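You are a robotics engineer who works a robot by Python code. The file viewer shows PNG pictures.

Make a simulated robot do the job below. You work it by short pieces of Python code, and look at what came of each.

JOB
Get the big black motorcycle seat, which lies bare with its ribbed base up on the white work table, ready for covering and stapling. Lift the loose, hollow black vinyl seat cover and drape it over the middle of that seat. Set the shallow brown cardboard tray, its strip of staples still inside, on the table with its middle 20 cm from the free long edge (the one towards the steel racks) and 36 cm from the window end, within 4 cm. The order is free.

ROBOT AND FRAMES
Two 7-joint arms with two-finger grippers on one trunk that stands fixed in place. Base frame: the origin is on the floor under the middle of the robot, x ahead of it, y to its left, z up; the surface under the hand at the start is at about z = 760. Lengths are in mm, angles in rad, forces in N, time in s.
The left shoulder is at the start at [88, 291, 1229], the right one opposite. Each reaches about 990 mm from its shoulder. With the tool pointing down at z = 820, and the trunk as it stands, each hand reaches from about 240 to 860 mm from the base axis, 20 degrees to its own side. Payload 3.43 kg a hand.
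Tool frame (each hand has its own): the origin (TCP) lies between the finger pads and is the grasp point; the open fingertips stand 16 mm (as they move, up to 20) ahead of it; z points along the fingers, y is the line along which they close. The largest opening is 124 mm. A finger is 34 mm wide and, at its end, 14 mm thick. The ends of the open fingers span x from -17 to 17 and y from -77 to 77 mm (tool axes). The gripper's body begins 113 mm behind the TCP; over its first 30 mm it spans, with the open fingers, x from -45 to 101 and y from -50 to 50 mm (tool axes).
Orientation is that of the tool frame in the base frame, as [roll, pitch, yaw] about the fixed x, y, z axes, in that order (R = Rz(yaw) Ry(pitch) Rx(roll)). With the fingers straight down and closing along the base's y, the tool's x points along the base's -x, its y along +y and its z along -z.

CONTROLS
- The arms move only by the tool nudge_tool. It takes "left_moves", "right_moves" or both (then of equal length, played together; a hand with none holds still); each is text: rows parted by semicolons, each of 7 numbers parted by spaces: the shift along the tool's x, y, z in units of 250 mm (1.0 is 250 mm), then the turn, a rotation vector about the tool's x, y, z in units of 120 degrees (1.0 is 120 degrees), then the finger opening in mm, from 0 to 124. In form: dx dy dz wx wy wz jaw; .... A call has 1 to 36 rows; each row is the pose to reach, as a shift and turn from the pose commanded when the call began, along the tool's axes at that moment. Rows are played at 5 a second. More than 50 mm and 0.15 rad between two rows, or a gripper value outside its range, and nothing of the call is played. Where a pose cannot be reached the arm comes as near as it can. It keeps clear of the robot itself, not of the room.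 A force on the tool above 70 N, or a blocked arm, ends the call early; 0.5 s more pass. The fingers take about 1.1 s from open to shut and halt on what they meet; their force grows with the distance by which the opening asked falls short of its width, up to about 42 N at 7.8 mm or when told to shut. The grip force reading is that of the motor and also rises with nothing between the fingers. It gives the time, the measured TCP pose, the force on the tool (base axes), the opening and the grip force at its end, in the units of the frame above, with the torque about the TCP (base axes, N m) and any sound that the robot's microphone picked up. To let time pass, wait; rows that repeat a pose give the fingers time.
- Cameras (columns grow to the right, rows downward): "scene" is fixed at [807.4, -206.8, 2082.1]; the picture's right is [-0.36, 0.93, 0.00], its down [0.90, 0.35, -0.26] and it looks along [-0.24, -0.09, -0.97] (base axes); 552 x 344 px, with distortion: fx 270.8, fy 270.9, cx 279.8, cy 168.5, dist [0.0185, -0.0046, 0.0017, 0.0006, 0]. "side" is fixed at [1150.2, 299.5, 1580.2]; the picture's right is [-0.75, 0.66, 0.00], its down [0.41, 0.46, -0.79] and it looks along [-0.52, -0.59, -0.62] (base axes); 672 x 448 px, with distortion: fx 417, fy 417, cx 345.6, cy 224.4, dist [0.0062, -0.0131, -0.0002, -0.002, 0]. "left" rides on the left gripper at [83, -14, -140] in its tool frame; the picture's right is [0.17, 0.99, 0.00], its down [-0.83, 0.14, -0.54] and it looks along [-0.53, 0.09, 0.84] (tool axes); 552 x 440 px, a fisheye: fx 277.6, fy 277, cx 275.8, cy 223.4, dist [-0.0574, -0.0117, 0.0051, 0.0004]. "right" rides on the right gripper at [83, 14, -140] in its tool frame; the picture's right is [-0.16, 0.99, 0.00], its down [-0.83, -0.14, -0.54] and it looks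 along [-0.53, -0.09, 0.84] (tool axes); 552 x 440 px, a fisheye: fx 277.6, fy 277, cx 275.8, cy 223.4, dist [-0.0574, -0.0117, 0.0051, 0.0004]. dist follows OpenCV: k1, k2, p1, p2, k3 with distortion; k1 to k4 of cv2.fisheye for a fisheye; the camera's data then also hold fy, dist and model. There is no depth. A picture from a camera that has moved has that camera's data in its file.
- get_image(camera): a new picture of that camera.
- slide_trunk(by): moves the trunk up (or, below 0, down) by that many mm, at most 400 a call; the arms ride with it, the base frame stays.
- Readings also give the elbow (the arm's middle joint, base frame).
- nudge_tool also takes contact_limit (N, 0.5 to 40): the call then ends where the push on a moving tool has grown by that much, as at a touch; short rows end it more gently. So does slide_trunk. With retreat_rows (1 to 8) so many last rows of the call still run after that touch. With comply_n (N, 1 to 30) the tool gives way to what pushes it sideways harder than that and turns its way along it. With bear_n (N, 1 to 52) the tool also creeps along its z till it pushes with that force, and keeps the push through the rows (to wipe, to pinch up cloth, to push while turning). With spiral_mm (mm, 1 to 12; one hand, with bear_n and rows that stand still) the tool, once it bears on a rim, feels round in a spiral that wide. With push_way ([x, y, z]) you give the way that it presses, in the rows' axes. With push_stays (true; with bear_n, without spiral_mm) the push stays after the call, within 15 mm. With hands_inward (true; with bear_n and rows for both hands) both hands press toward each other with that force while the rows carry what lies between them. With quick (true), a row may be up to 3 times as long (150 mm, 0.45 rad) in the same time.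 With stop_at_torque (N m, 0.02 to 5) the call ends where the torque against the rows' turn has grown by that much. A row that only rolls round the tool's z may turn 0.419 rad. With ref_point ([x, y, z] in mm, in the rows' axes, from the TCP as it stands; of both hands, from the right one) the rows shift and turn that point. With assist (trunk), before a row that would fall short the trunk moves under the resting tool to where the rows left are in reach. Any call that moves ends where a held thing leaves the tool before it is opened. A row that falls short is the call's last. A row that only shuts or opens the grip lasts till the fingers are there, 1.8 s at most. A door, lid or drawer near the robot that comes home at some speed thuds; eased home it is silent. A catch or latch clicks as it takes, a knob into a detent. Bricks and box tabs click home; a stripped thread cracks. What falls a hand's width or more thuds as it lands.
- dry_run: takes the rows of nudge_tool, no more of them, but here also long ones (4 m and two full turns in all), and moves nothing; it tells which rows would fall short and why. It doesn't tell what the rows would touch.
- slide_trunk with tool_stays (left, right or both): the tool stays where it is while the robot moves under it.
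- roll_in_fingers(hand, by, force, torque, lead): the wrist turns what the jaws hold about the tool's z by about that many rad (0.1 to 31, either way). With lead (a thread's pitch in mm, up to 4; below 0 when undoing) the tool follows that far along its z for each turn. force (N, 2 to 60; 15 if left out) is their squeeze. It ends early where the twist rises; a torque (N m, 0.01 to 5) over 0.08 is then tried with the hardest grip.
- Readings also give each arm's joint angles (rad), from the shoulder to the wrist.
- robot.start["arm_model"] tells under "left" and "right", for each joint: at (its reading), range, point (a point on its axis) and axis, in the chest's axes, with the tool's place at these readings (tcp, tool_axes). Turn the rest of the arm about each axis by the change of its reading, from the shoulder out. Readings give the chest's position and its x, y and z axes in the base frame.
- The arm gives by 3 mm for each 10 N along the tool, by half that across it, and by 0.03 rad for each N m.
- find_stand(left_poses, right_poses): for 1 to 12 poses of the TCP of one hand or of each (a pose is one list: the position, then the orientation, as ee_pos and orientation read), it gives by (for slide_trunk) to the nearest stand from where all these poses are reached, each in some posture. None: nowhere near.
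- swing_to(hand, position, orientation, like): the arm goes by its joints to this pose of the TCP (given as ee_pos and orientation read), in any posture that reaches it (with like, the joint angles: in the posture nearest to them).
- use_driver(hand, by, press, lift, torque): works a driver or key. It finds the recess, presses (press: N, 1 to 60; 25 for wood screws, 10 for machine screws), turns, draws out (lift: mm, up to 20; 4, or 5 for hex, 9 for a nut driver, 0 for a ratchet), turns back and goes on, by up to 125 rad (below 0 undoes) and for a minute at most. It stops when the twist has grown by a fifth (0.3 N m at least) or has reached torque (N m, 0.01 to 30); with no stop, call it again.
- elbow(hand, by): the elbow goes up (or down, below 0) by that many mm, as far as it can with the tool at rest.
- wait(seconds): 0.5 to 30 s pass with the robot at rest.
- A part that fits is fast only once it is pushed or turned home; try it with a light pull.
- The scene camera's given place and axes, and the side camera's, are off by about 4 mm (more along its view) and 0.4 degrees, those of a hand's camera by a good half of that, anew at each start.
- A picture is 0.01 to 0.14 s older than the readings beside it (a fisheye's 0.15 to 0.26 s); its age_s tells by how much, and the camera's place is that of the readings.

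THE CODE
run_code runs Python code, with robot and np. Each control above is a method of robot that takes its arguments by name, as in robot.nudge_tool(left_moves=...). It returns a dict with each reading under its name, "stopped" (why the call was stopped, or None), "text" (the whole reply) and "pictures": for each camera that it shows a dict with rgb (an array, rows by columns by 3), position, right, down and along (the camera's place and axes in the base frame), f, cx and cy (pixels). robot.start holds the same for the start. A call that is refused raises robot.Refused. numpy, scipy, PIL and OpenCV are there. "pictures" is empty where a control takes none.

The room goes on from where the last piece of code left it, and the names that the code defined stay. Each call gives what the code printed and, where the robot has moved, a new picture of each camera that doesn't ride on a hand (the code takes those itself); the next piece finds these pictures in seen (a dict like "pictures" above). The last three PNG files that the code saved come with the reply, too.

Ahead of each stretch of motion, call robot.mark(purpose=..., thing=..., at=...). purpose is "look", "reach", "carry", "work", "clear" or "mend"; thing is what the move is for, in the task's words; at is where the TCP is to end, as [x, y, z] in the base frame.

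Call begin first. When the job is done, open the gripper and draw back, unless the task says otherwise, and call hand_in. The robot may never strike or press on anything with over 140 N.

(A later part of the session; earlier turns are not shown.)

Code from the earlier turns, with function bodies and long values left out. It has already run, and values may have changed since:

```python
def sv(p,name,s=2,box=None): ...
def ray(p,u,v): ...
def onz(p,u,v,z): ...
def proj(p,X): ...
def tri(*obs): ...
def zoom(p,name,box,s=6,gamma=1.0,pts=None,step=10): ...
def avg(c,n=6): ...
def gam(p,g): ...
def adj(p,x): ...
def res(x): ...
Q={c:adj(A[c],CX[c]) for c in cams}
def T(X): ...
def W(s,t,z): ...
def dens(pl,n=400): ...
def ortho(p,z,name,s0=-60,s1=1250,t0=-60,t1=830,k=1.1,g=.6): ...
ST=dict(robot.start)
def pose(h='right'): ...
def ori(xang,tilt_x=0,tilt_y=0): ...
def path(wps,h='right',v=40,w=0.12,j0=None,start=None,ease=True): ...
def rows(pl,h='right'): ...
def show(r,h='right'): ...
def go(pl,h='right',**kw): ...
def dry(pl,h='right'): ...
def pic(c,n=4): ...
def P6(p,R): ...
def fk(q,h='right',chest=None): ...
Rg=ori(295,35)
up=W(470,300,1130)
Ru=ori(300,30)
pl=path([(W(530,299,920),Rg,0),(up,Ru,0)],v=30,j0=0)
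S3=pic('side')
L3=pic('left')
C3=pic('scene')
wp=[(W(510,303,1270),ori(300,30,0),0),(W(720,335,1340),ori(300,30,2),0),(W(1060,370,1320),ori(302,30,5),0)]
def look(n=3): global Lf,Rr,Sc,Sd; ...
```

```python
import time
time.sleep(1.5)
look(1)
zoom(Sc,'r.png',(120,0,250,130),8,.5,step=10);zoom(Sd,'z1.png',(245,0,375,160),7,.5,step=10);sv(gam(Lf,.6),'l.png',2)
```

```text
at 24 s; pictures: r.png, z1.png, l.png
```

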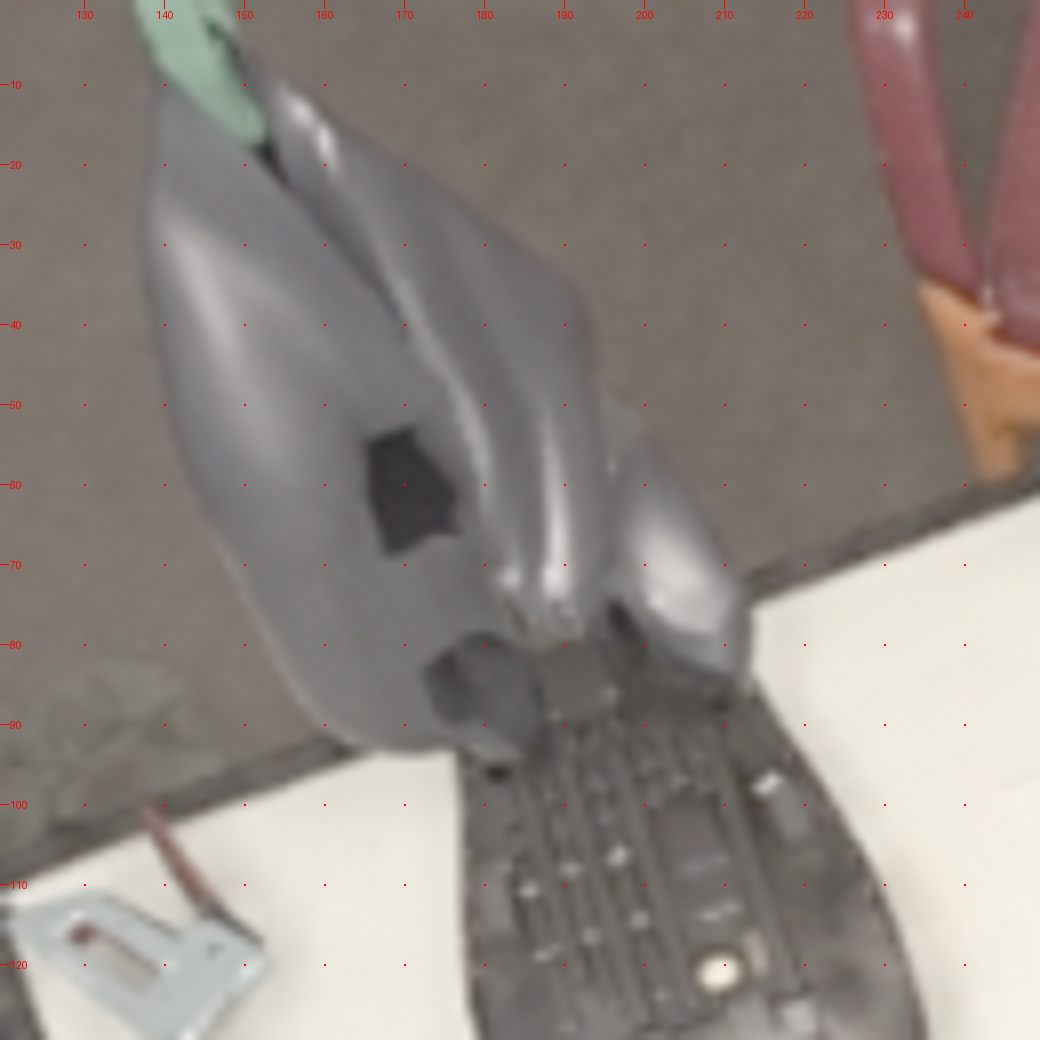

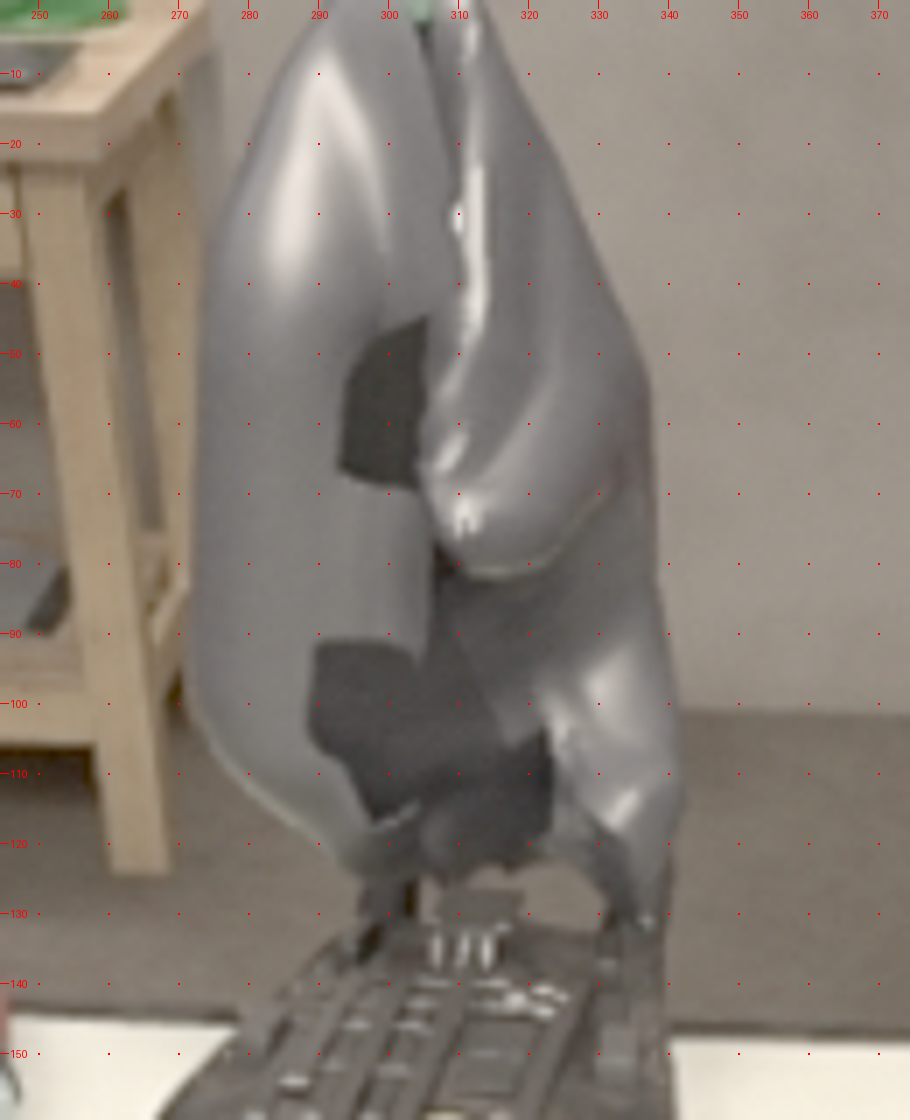

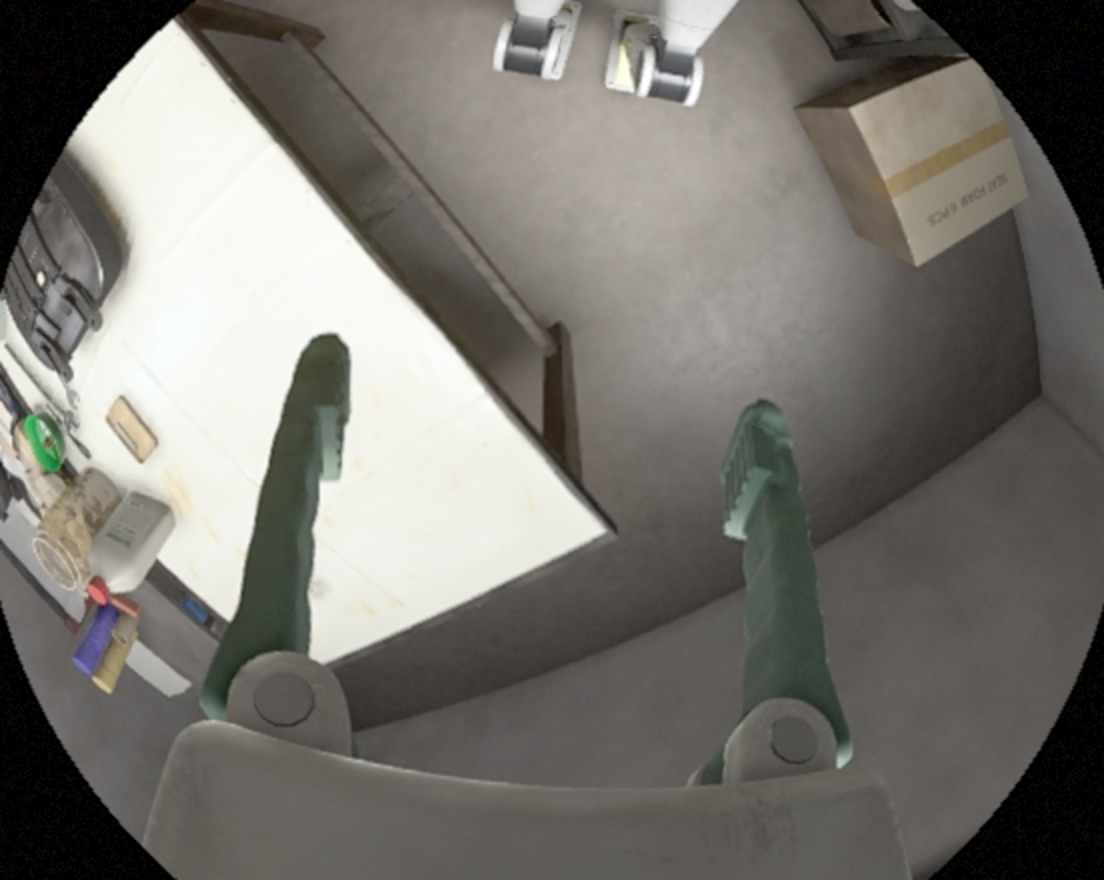

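```python
for n,a,b in [('flap',(171,53),(305,45)),('notch0',(165.3,55),(294,54)),('notch1',(168,68.3),(293,66)),('tab0',(177,66),(304.5,69.5)),('notch2',(172.5,83),(289.5,92)),('farcorner',(184.5,92),(298,116.5)),('earN',(189,78),(312,79)),('earF',(210,86),(334,128)),('earF2',(196,75),(323,104))]:
    X,e=tri((Sc,*a),(Sd,*b));print(n,T(X),e)
print(T(tri((Sc,188.8,89),(Sd,306,131),(Q['right'],102.5,95))[0]),T(tri((Sc,195.8,86),(Sd,316.3,131.8),(Q['right'],111.7,77.3))[0]))
```

```text
flap [ 985.2  358.3 1202.1] [0.6, 0.6]
notch0 [1016.6  393.4 1165.3] [7.3, 7.3]
notch1 [ 980.4  399.9 1137.5] [0.6, 0.6]
tab0 [ 986.2  364.7 1125.1] [0.3, 0.3]
notch2 [ 974.1  417.7 1053. ] [0.6, 0.6]
farcorner [972.7 395.4 966.6] [0.2, 0.2]
earN [ 922.1  335.9 1116.6] [3.9, 3.9]
earF [986.3 275.  919.9] [3.9, 3.9]
earF2 [1011.5  313.2  998.1] [2.7, 2.7]
[1040.   381.2  879. ] [1039.9  343.3  877.6]
at 24 s; pictures: none, as the robot has not moved
```

```python
wp=[(W(1015,368,1285),ori(305,12,5),0),(W(995,368,1220),ori(305,-10,5),0),(W(975,368,1160),ori(305,-35,5),0)]
pl=path(wp,v=20,w=.09,j0=0);print(len(pl));dry(pl)
dry(wp+[(W(860,372,1070),ori(305,-45,10),0),(W(760,378,980),ori(305,-45,12),0),(W(710,380,900),ori(305,-45,15),0)])
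```

```text
14
every row is in reach
right hand would fall short: row 5, 6 (row 5: joint 2, 5 at its end (1 is at the shoulder); short by 67.0 mm and 0.017 rad; another posture of the arm reaches the last pose; with assist the robot looks for a place from which the rows are in reach)
at 24 s; pictures: scene, side
```

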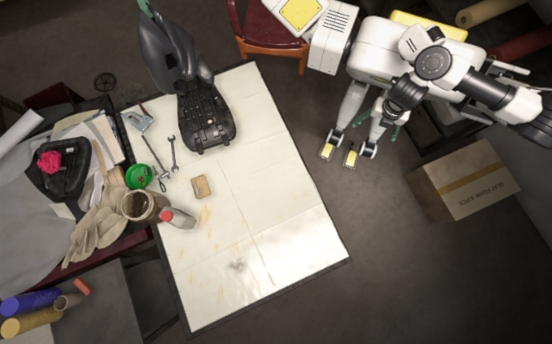

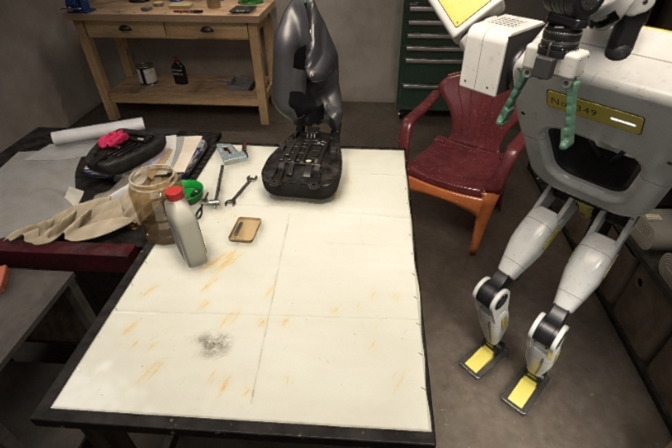

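```python
robot.mark(purpose='carry',thing='black vinyl seat cover',at=[float(x) for x in W(975,368,1160)])
go(pl)
time.sleep(1)
look(1)
zoom(Sc,'r.png',(110,0,290,180),6,.5,step=20);zoom(Sd,'z1.png',(210,10,410,220),5,.5,step=20);sv(gam(Rr,.6),'l.png',2)
```

```text
stopped None t 27.5
  ee_pos [345.2, -828.1, 1157.8]
  orientation [2.527, -0.067, -0.907]
  ft_force [0.2, 0.5, 0.5]
  torque [-0.01, -0.04, -0.03]
  gripper_width 1.5
  grasp_force 42.1
  joint angles [0.052, 2.562, -0.468, 1.36, -1.216, 0.67, -0.756]
  elbow [262.9, -511.3, 1490.6]
  table [ 971.4  368.9 1157.8] []
at 29 s; pictures: scene, side, r.png, z1.png, l.png
```

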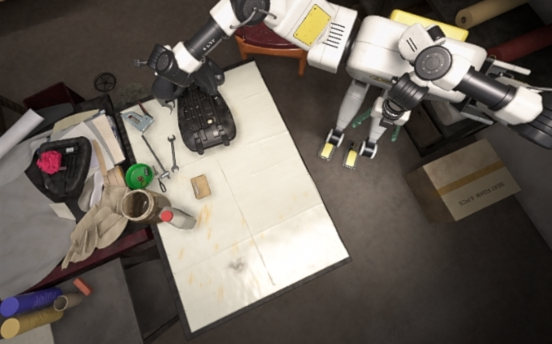

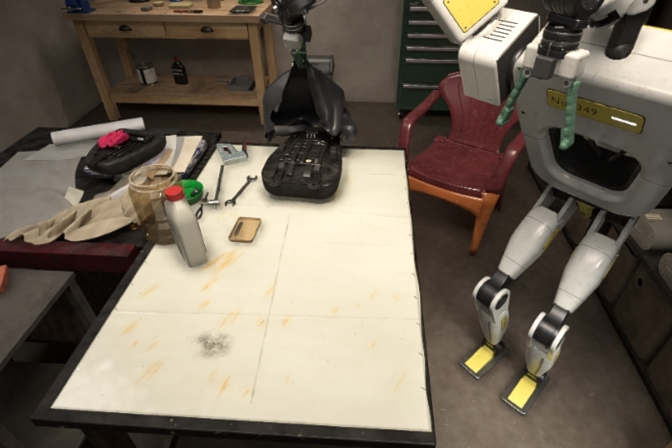

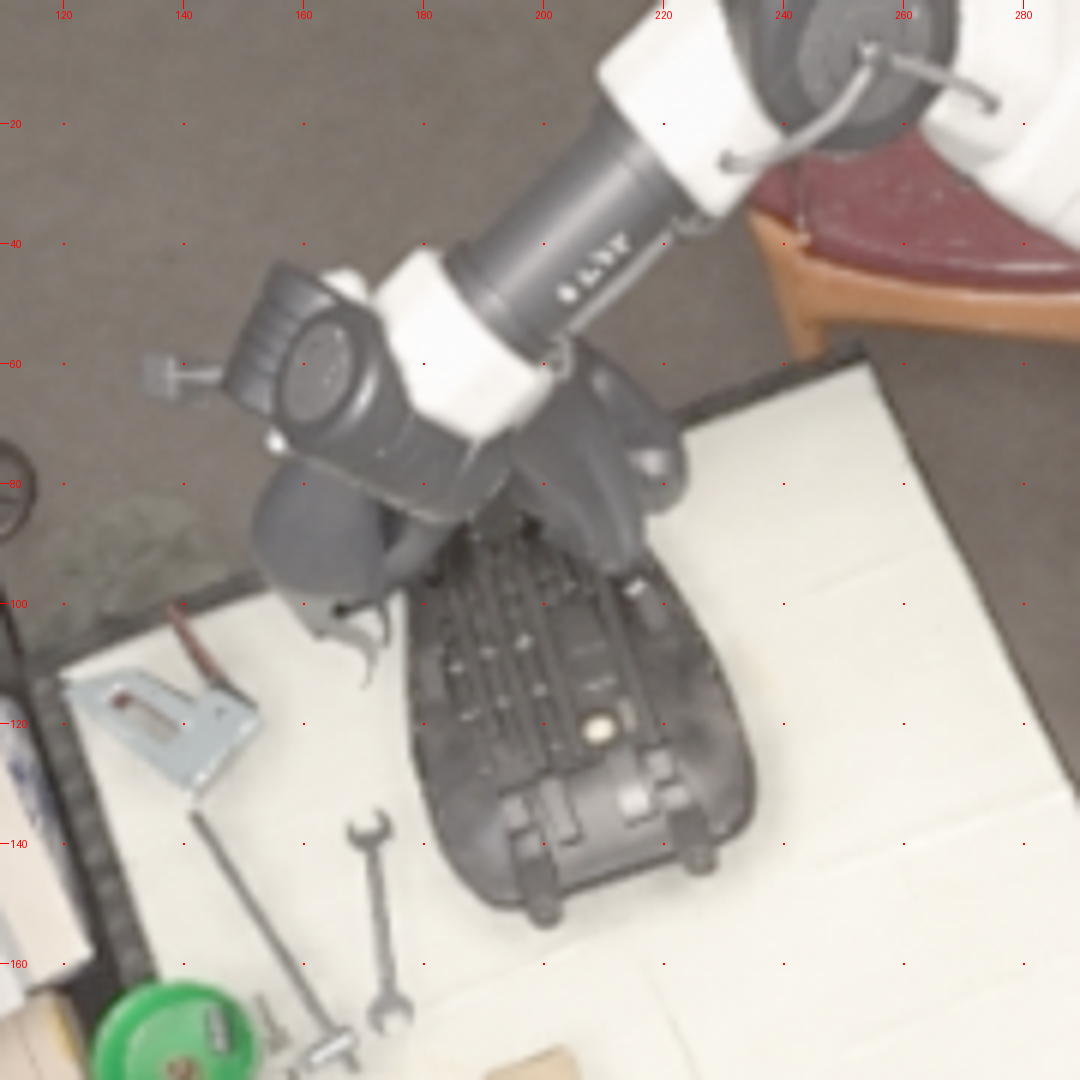

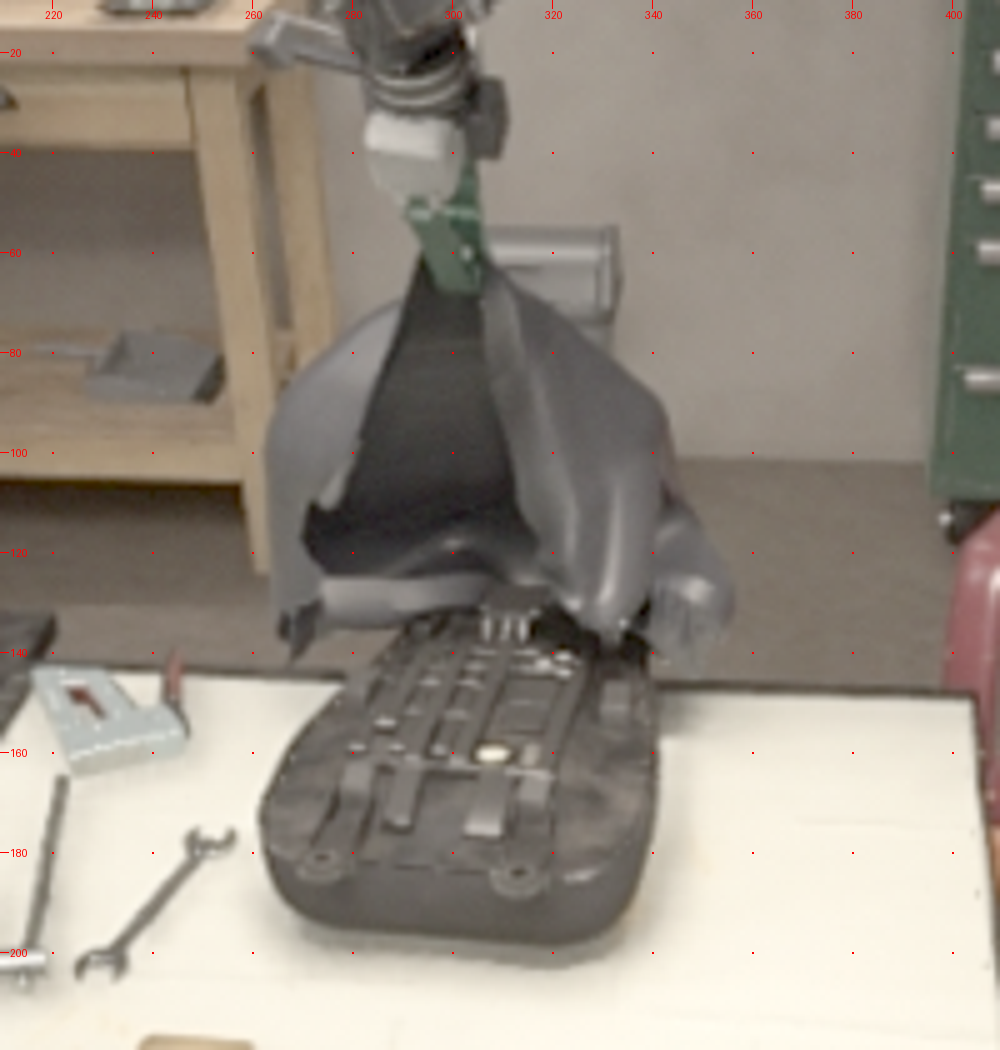

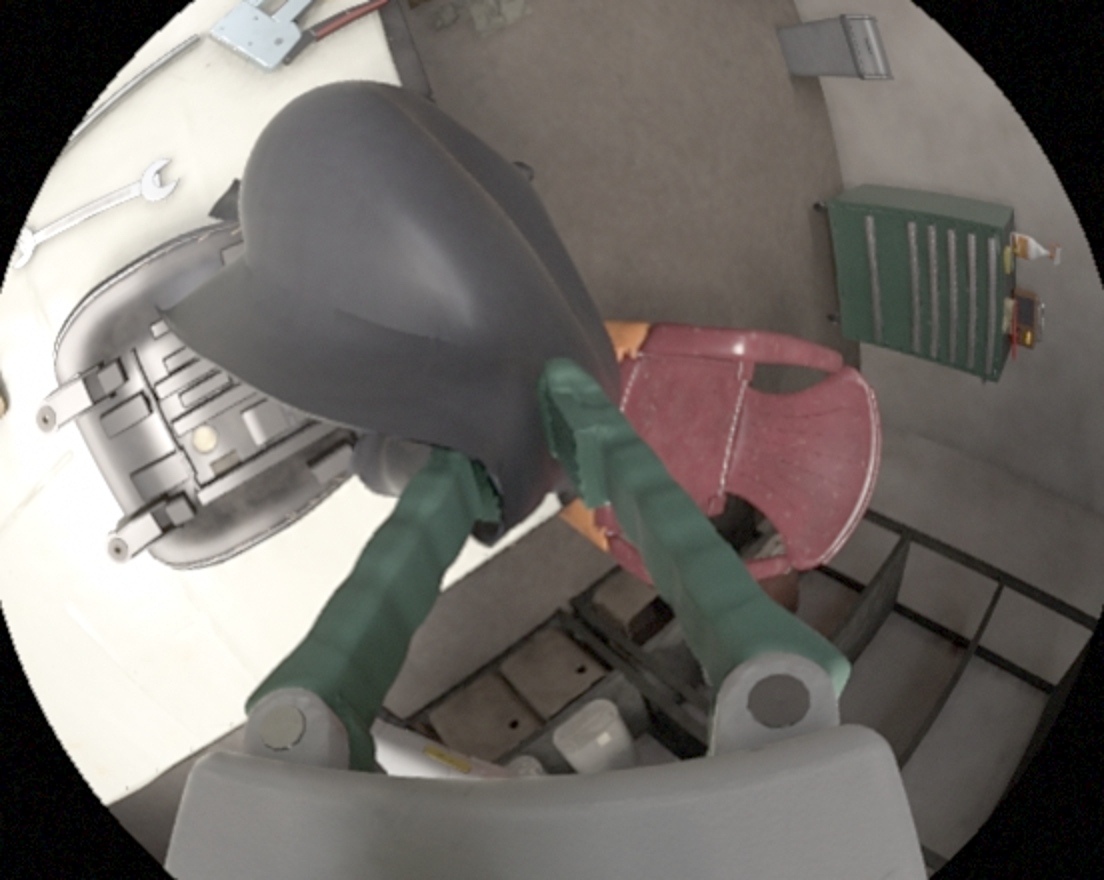

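```python
for n,o in [('flap',[(Rr,80,154),(Sd,278.5,111)]),('earN',[(Sc,213,94),(Sd,330,138),(Rr,183,234)]),('tab',[(Sc,170.5,113.5),(Sd,268,141),(Rr,105,107)]),('earF',[(Sc,221,82),(Sd,348,141)])]:
    X,e=tri(*o);print(n,T(X),e)
zoom(Sd,'z1.png',(250,55,370,170),9,.4,step=10);zoom(Sc,'r.png',(140,45,240,135),10,.4,step=10)
for xa,tl,ty in [(305,-35,15),(315,-35,15),(320,-40,15),(305,-40,25)]:
  wp=[(W(940,360,1090),ori(xa,-35,8),0),(W(880,345,1010),ori(xa,tl,10),0),(W(790,360,945),ori(xa,tl,ty),0),(W(700,375,900),ori(xa,tl,ty),0)]
  print(xa,tl,ty);dry(path(wp,v=22,w=.09,j0=0))
```

```text
flap [ 878.4  446.3 1025.6] [5.7, 5.7]
earN [938.  278.3 912. ] [6.2, 6.8, 6.0]
tab [923.1 496.7 901.8] [11.9, 7.3, 7.8]
earF [1033.2  222.   846.8] [1.3, 1.3]
305 -35 15
every row is in reach
315 -35 15
every row is in reach
320 -40 15
every row is in reach
305 -40 25
every row is in reach
at 31 s; pictures: scene, side, z1.png, r.png
```

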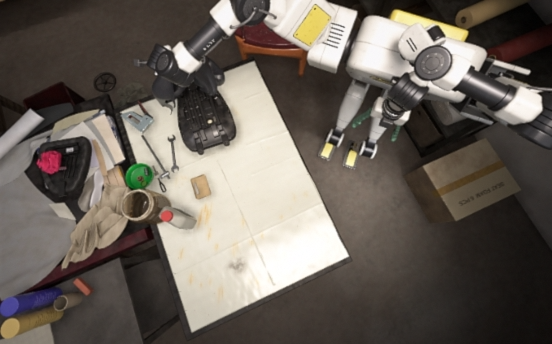

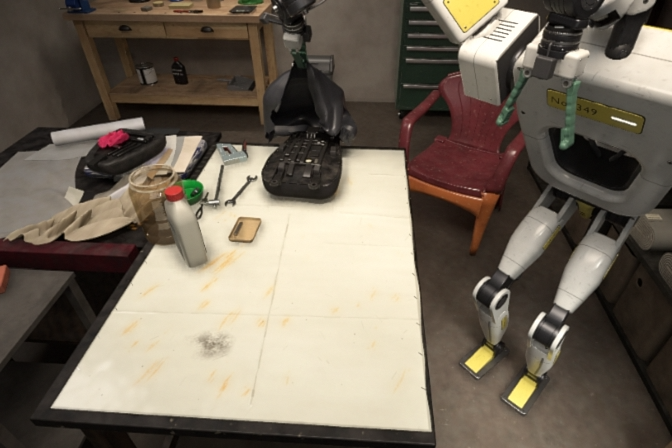

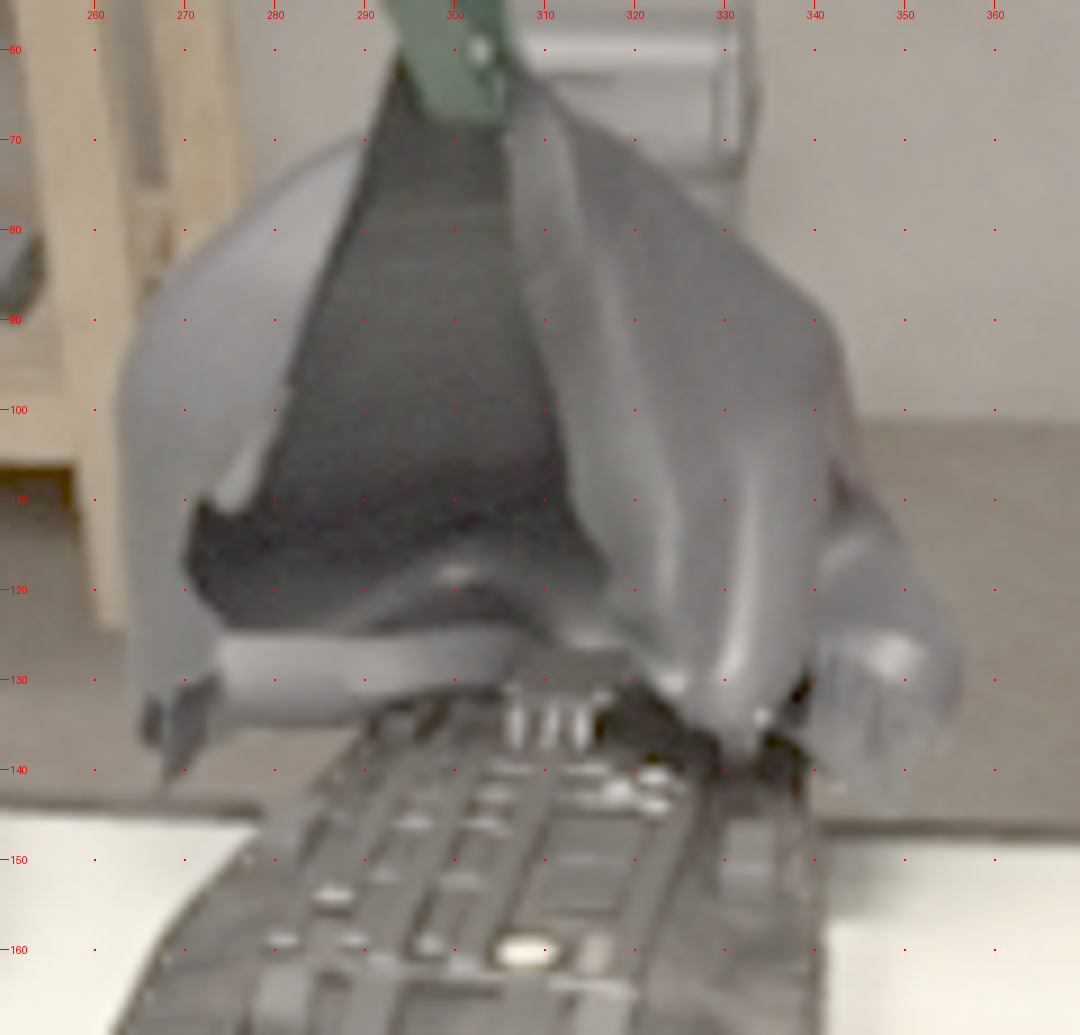

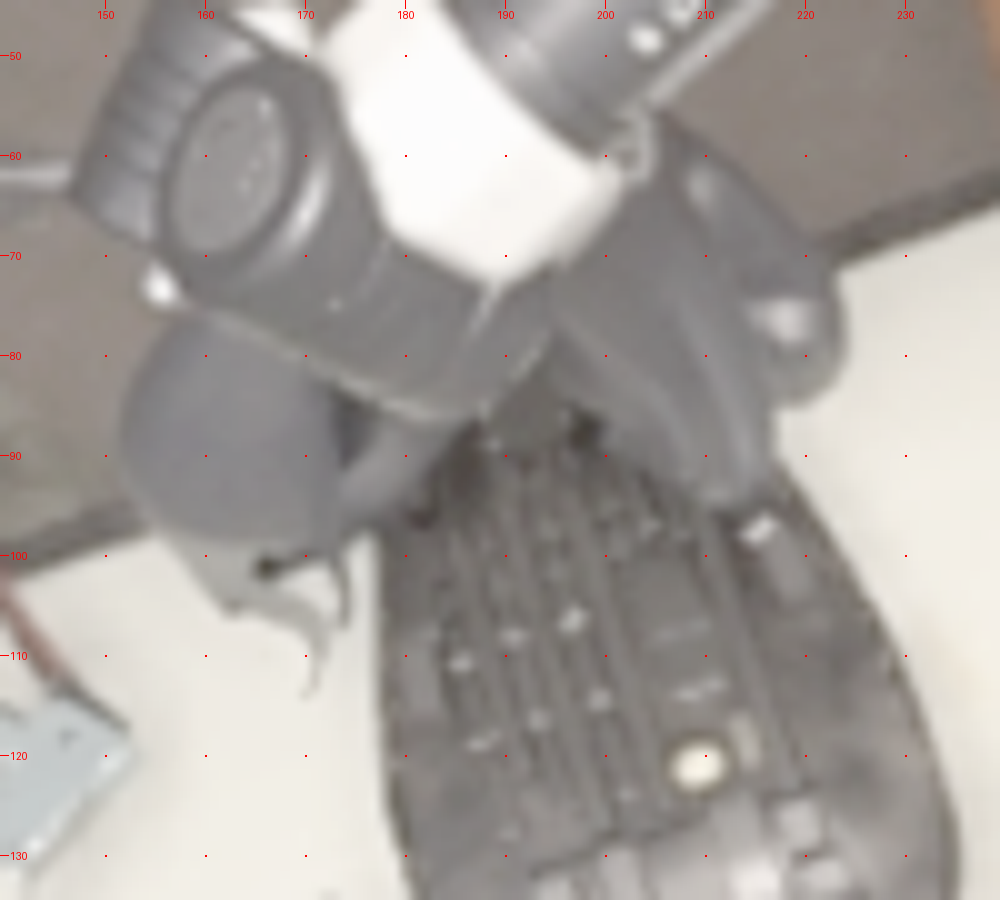

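```python
robot.mark(purpose='carry',thing='black vinyl seat cover',at=[float(x) for x in W(875,360,1020)])
wp=[(W(955,325,1125),ori(310,-35,6),0),(W(925,320,1070),ori(313,-38,8),0),(W(875,360,1020),ori(315,-42,12),0)]
go(path(wp,v=18,w=.09,j0=0))
time.sleep(.5)
look(1)
zoom(Sc,'r.png',(110,0,290,180),6,.5,step=20);zoom(Sd,'z1.png',(225,50,395,220),6,.45,step=20);sv(gam(Rr,.6),'l.png',2)
```

```text
stopped None t 33.5
  ee_pos [407.6, -753.4, 1019.9]
  orientation [2.399, -0.16, -0.646]
  ft_force [-0.2, -0.7, -1.4]
  torque [0.0, -0.03, -0.01]
  gripper_width 1.5
  grasp_force 41.0
  joint angles [-0.127, 2.477, -0.093, 1.726, -1.225, 0.176, -0.353]
  elbow [304.1, -530.2, 1442.2]
  table [ 874.5  360.3 1019.9] []
at 34 s; pictures: scene, side, r.png, z1.png, l.png
```

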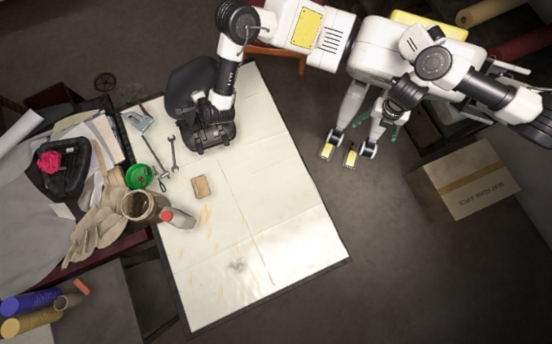

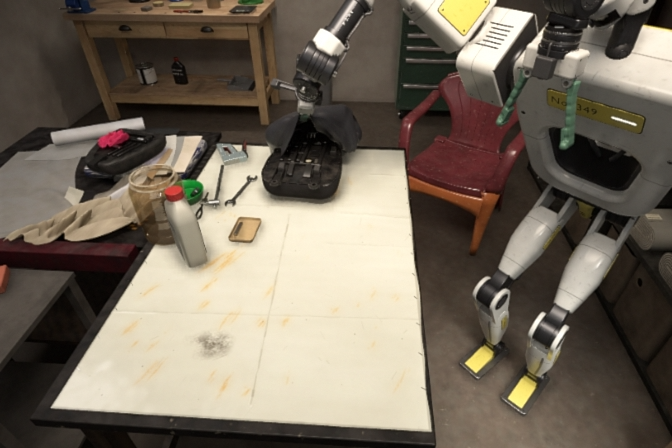

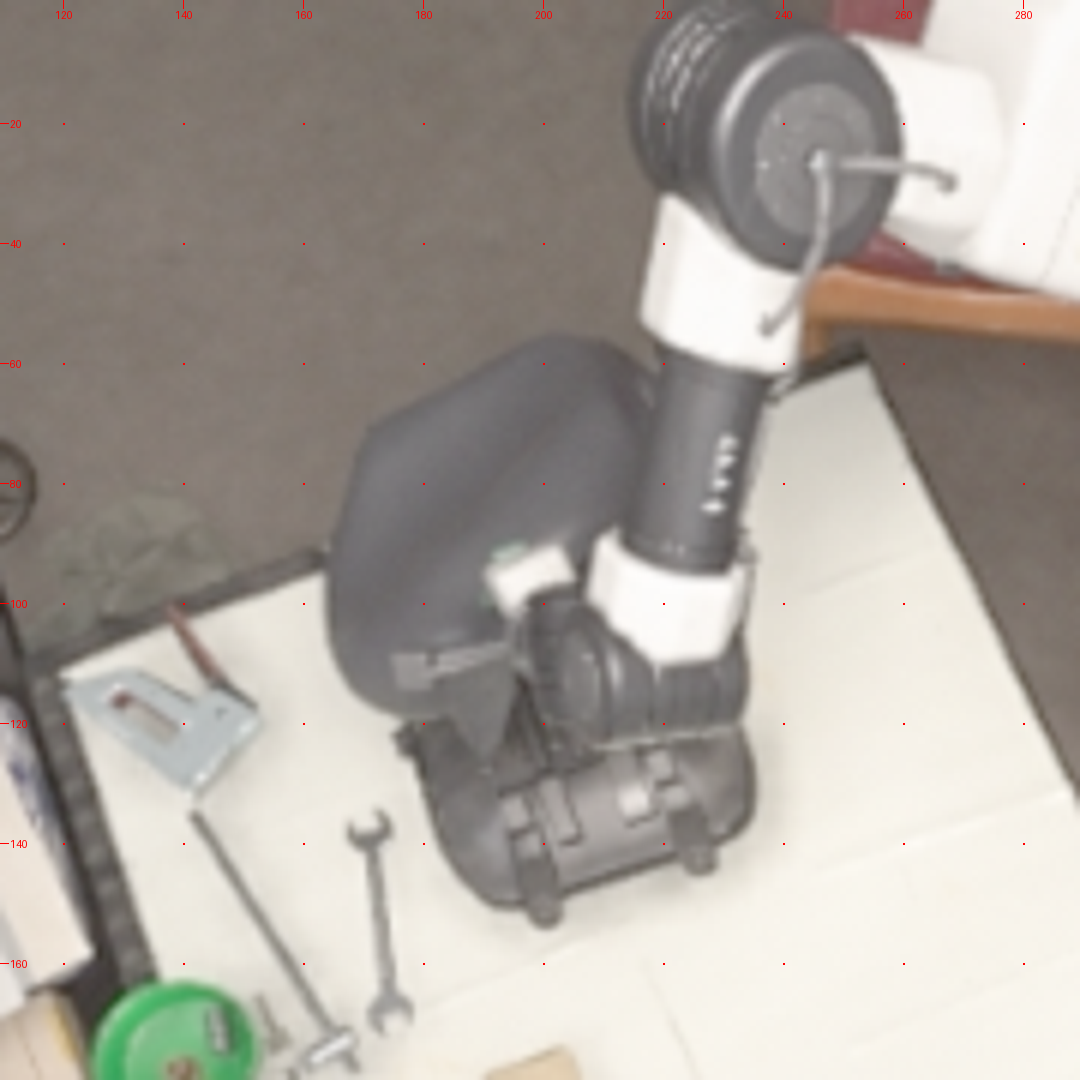

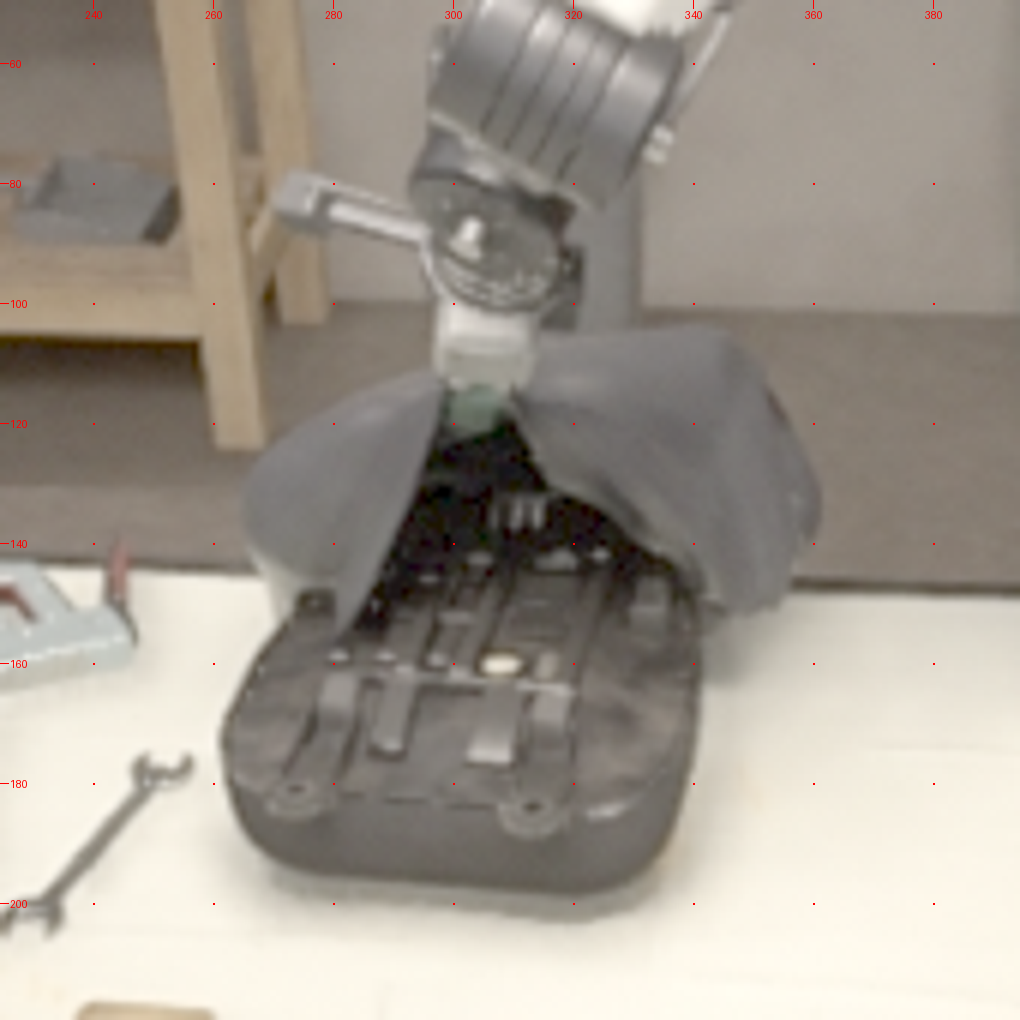

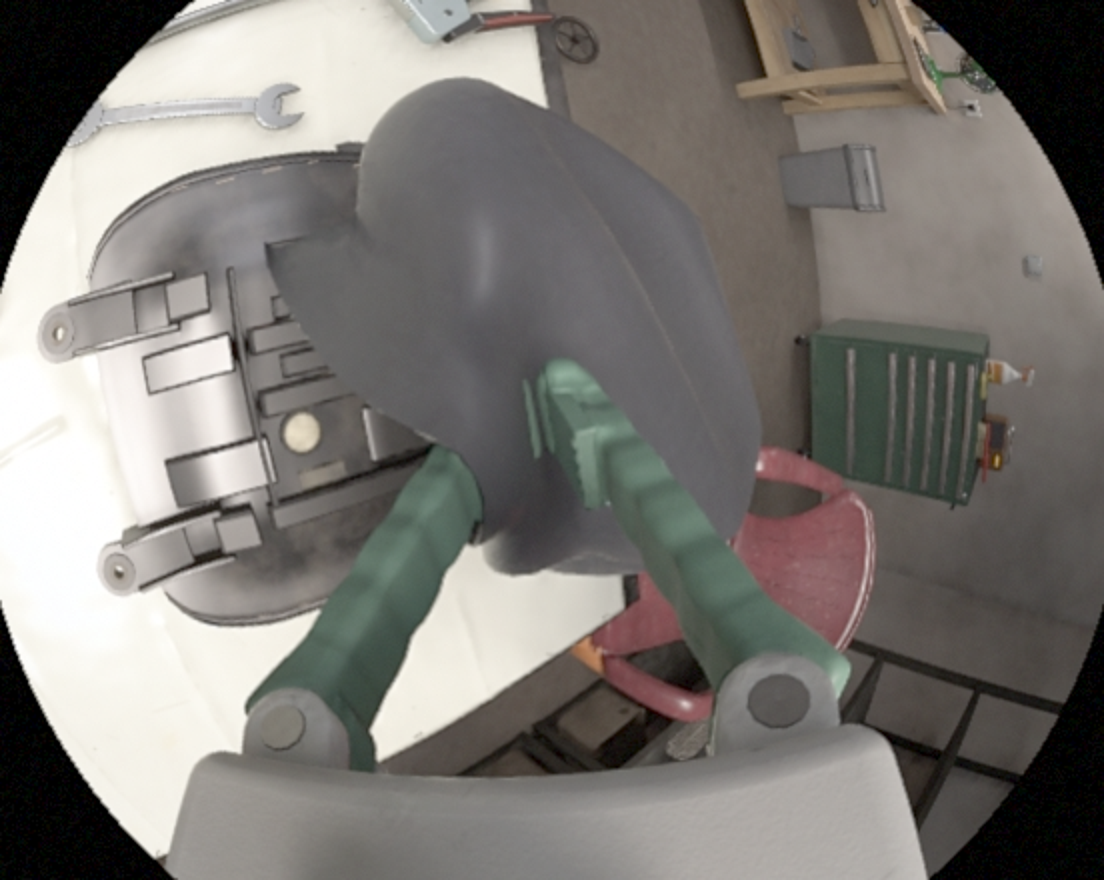

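```python
wp=[(W(805,392,970),ori(315,-42,15),0),(W(730,398,930),ori(315,-42,18),0)]
pl=path(wp,v=20,w=.09,j0=0)
d=robot.dry_run(right_moves=rows(pl))['text'];print(d)
if 'every row' in d:
    robot.mark(purpose='carry',thing='black vinyl seat cover',at=[float(x) for x in wp[-1][0]])
    go(pl,contact_limit=7)
    look(1)
    zoom(Sc,'r.png',(110,20,290,200),6,.5,step=20);zoom(Sd,'z1.png',(225,70,395,240),6,.45,step=20);sv(gam(Rr,.6),'l.png',2)
```

```text
every row is in reach
stopped None t 41.1
  ee_pos [533.7, -677.7, 930.5]
  orientation [2.379, -0.23, -0.572]
  ft_force [-0.1, 0.1, -0.5]
  torque [0.04, -0.05, -0.02]
  gripper_width 1.5
  grasp_force 41.8
  joint angles [-0.59, 2.56, 0.356, 1.419, -1.36, 0.087, -0.272]
  elbow [398.9, -490.4, 1337.5]
  table [731.8 395.9 930.5] []
at 41 s; pictures: scene, side, r.png, z1.png, l.png
```

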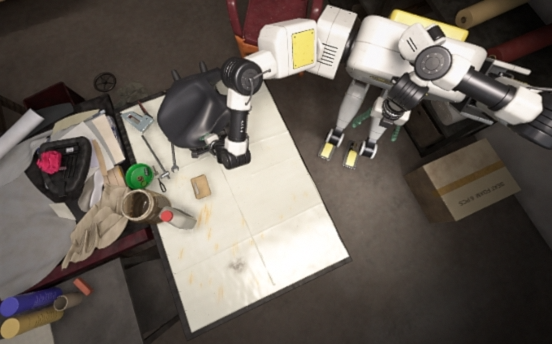

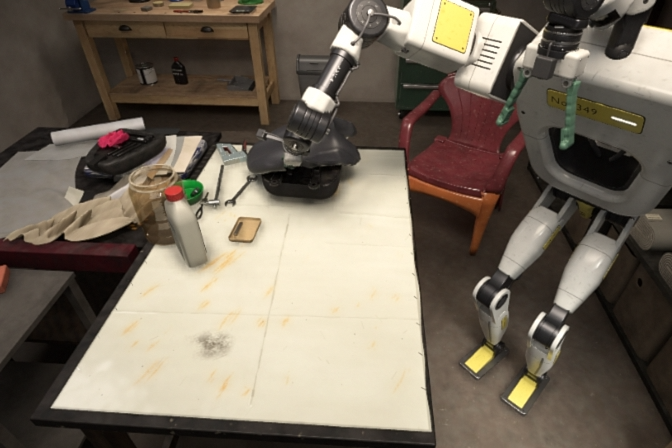

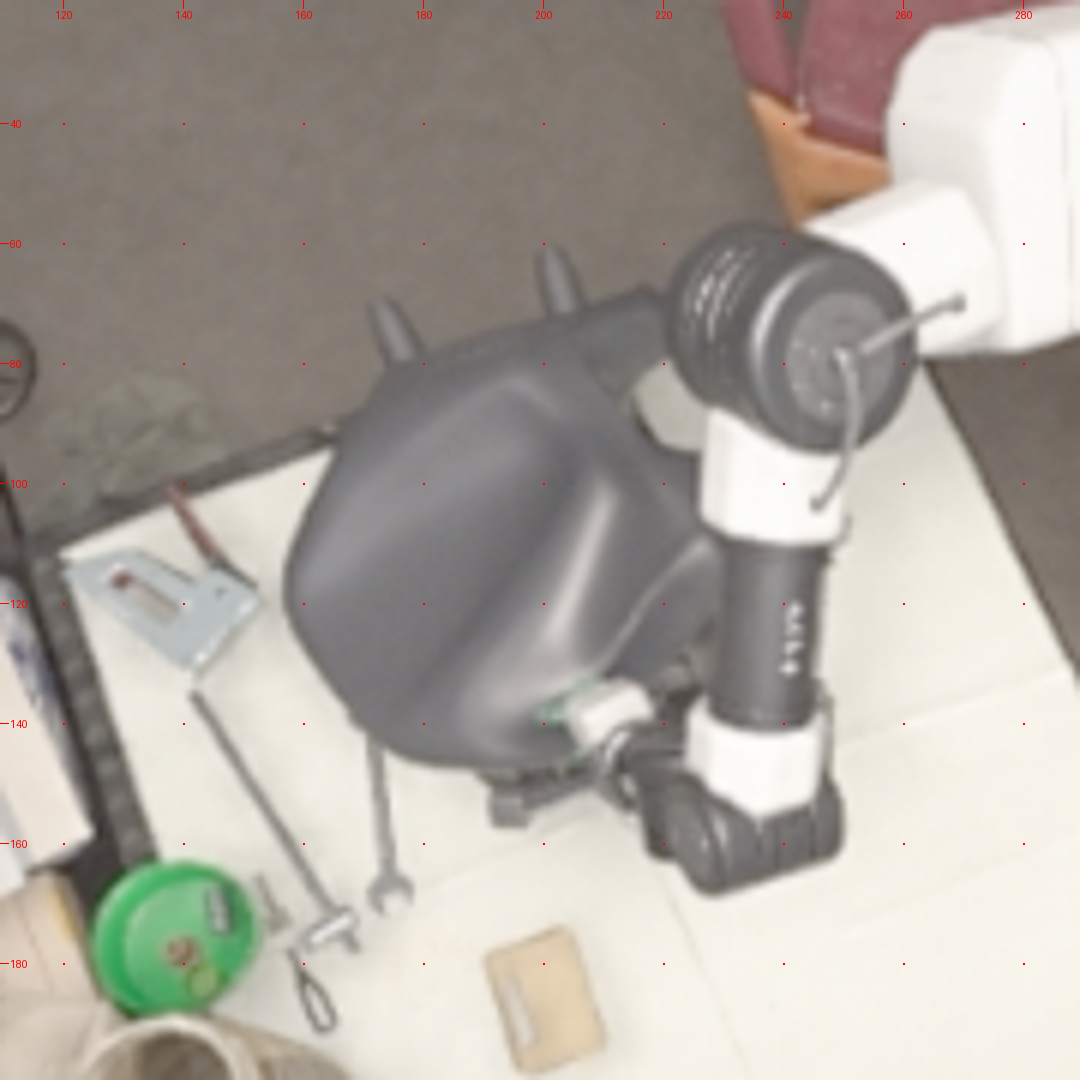

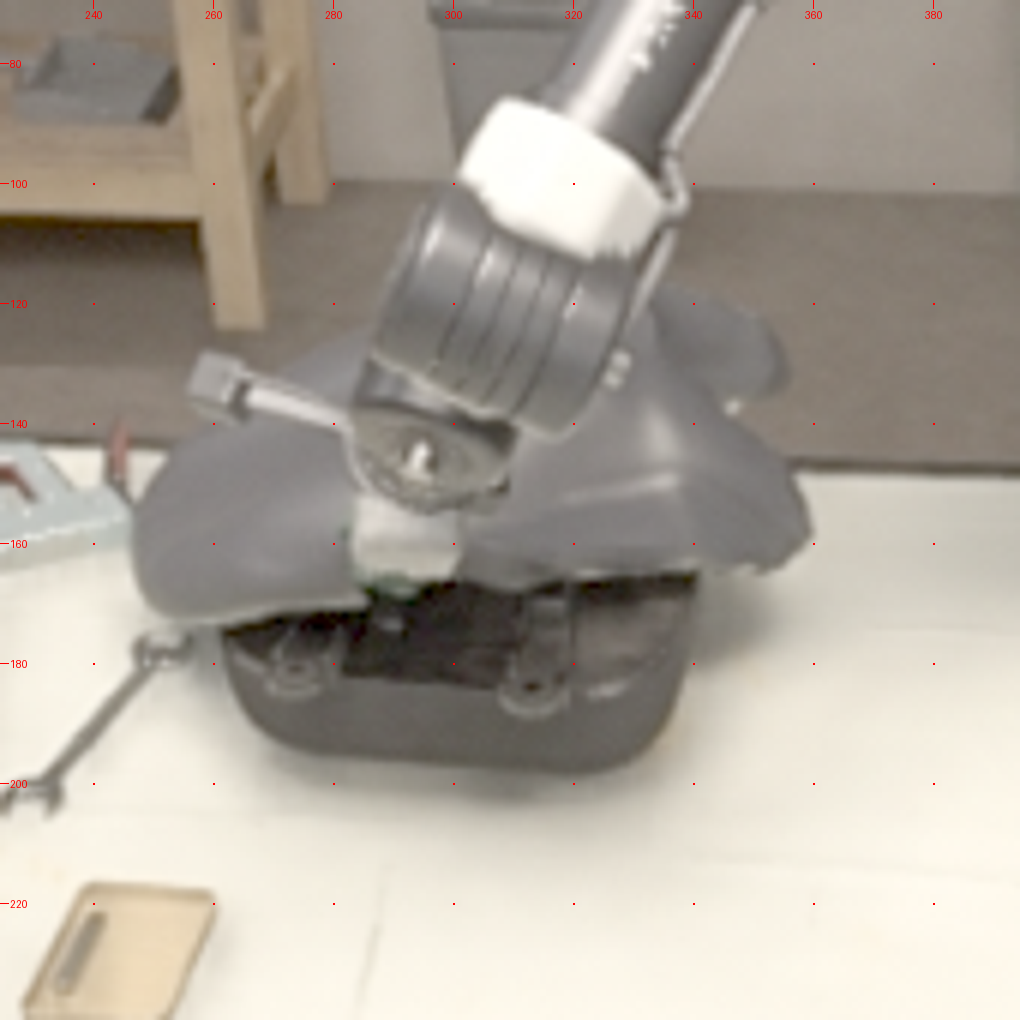

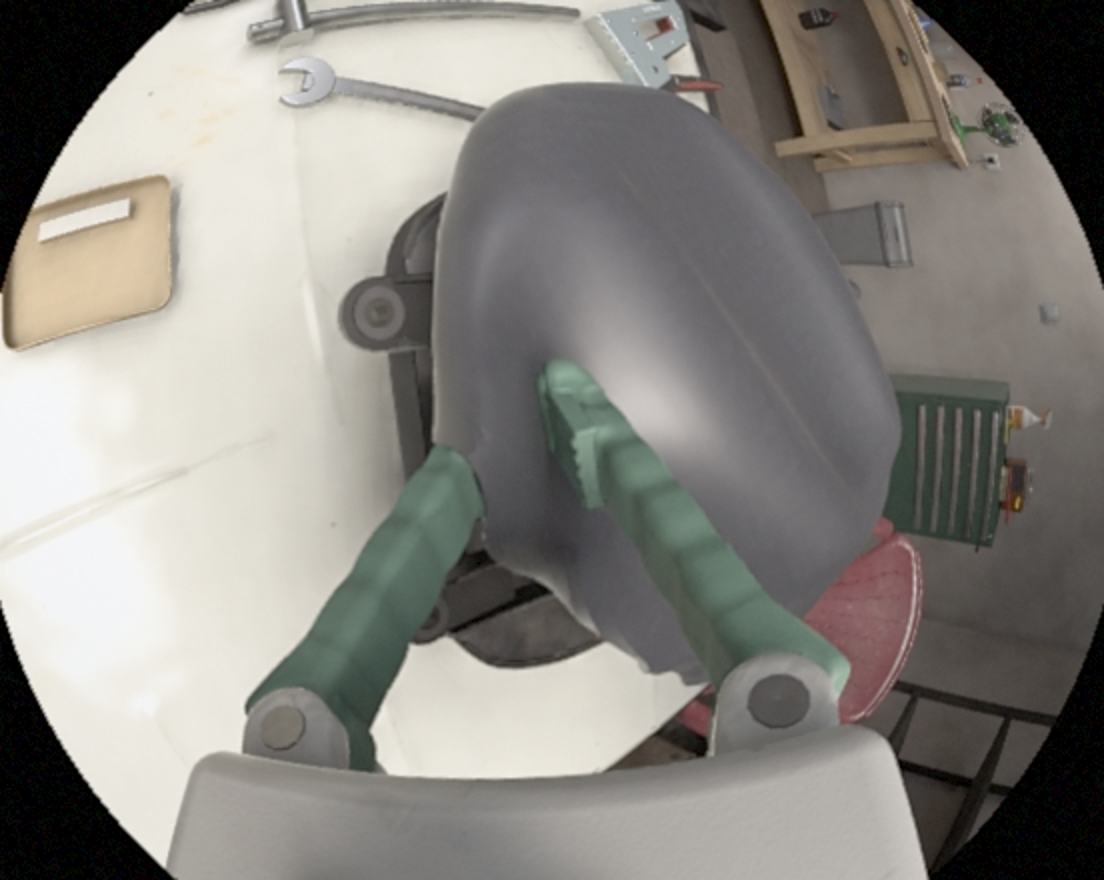

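```python
look(4)
p0,R0=pose()
X,e=tri((Sc,194,154),(Sd,260,132));print('cam bracket',R0.inv().apply(X-p0),e)
zoom(Rr,'z1.png',(0,75,110,185),9,1);zoom(Sd,'z2.png',(220,205,275,250),18,1,step=5)
ortho(Sc,900,'o1.png',400,1250,0,800,1.2)
print(T(onz(Sd,205.5,261,758)),T(onz(Sd,190,266,758)),T(tri((Sc,137,205),(Sd,153,178))[0]))
```

```text
cam bracket [  93.247   19.994 -153.115] [1.4, 1.4]
[445.9 595.5 758. ] [423.2 632.3 758. ] [567.  744.7 953.9]
at 41 s; pictures: z1.png, z2.png, o1.png
```

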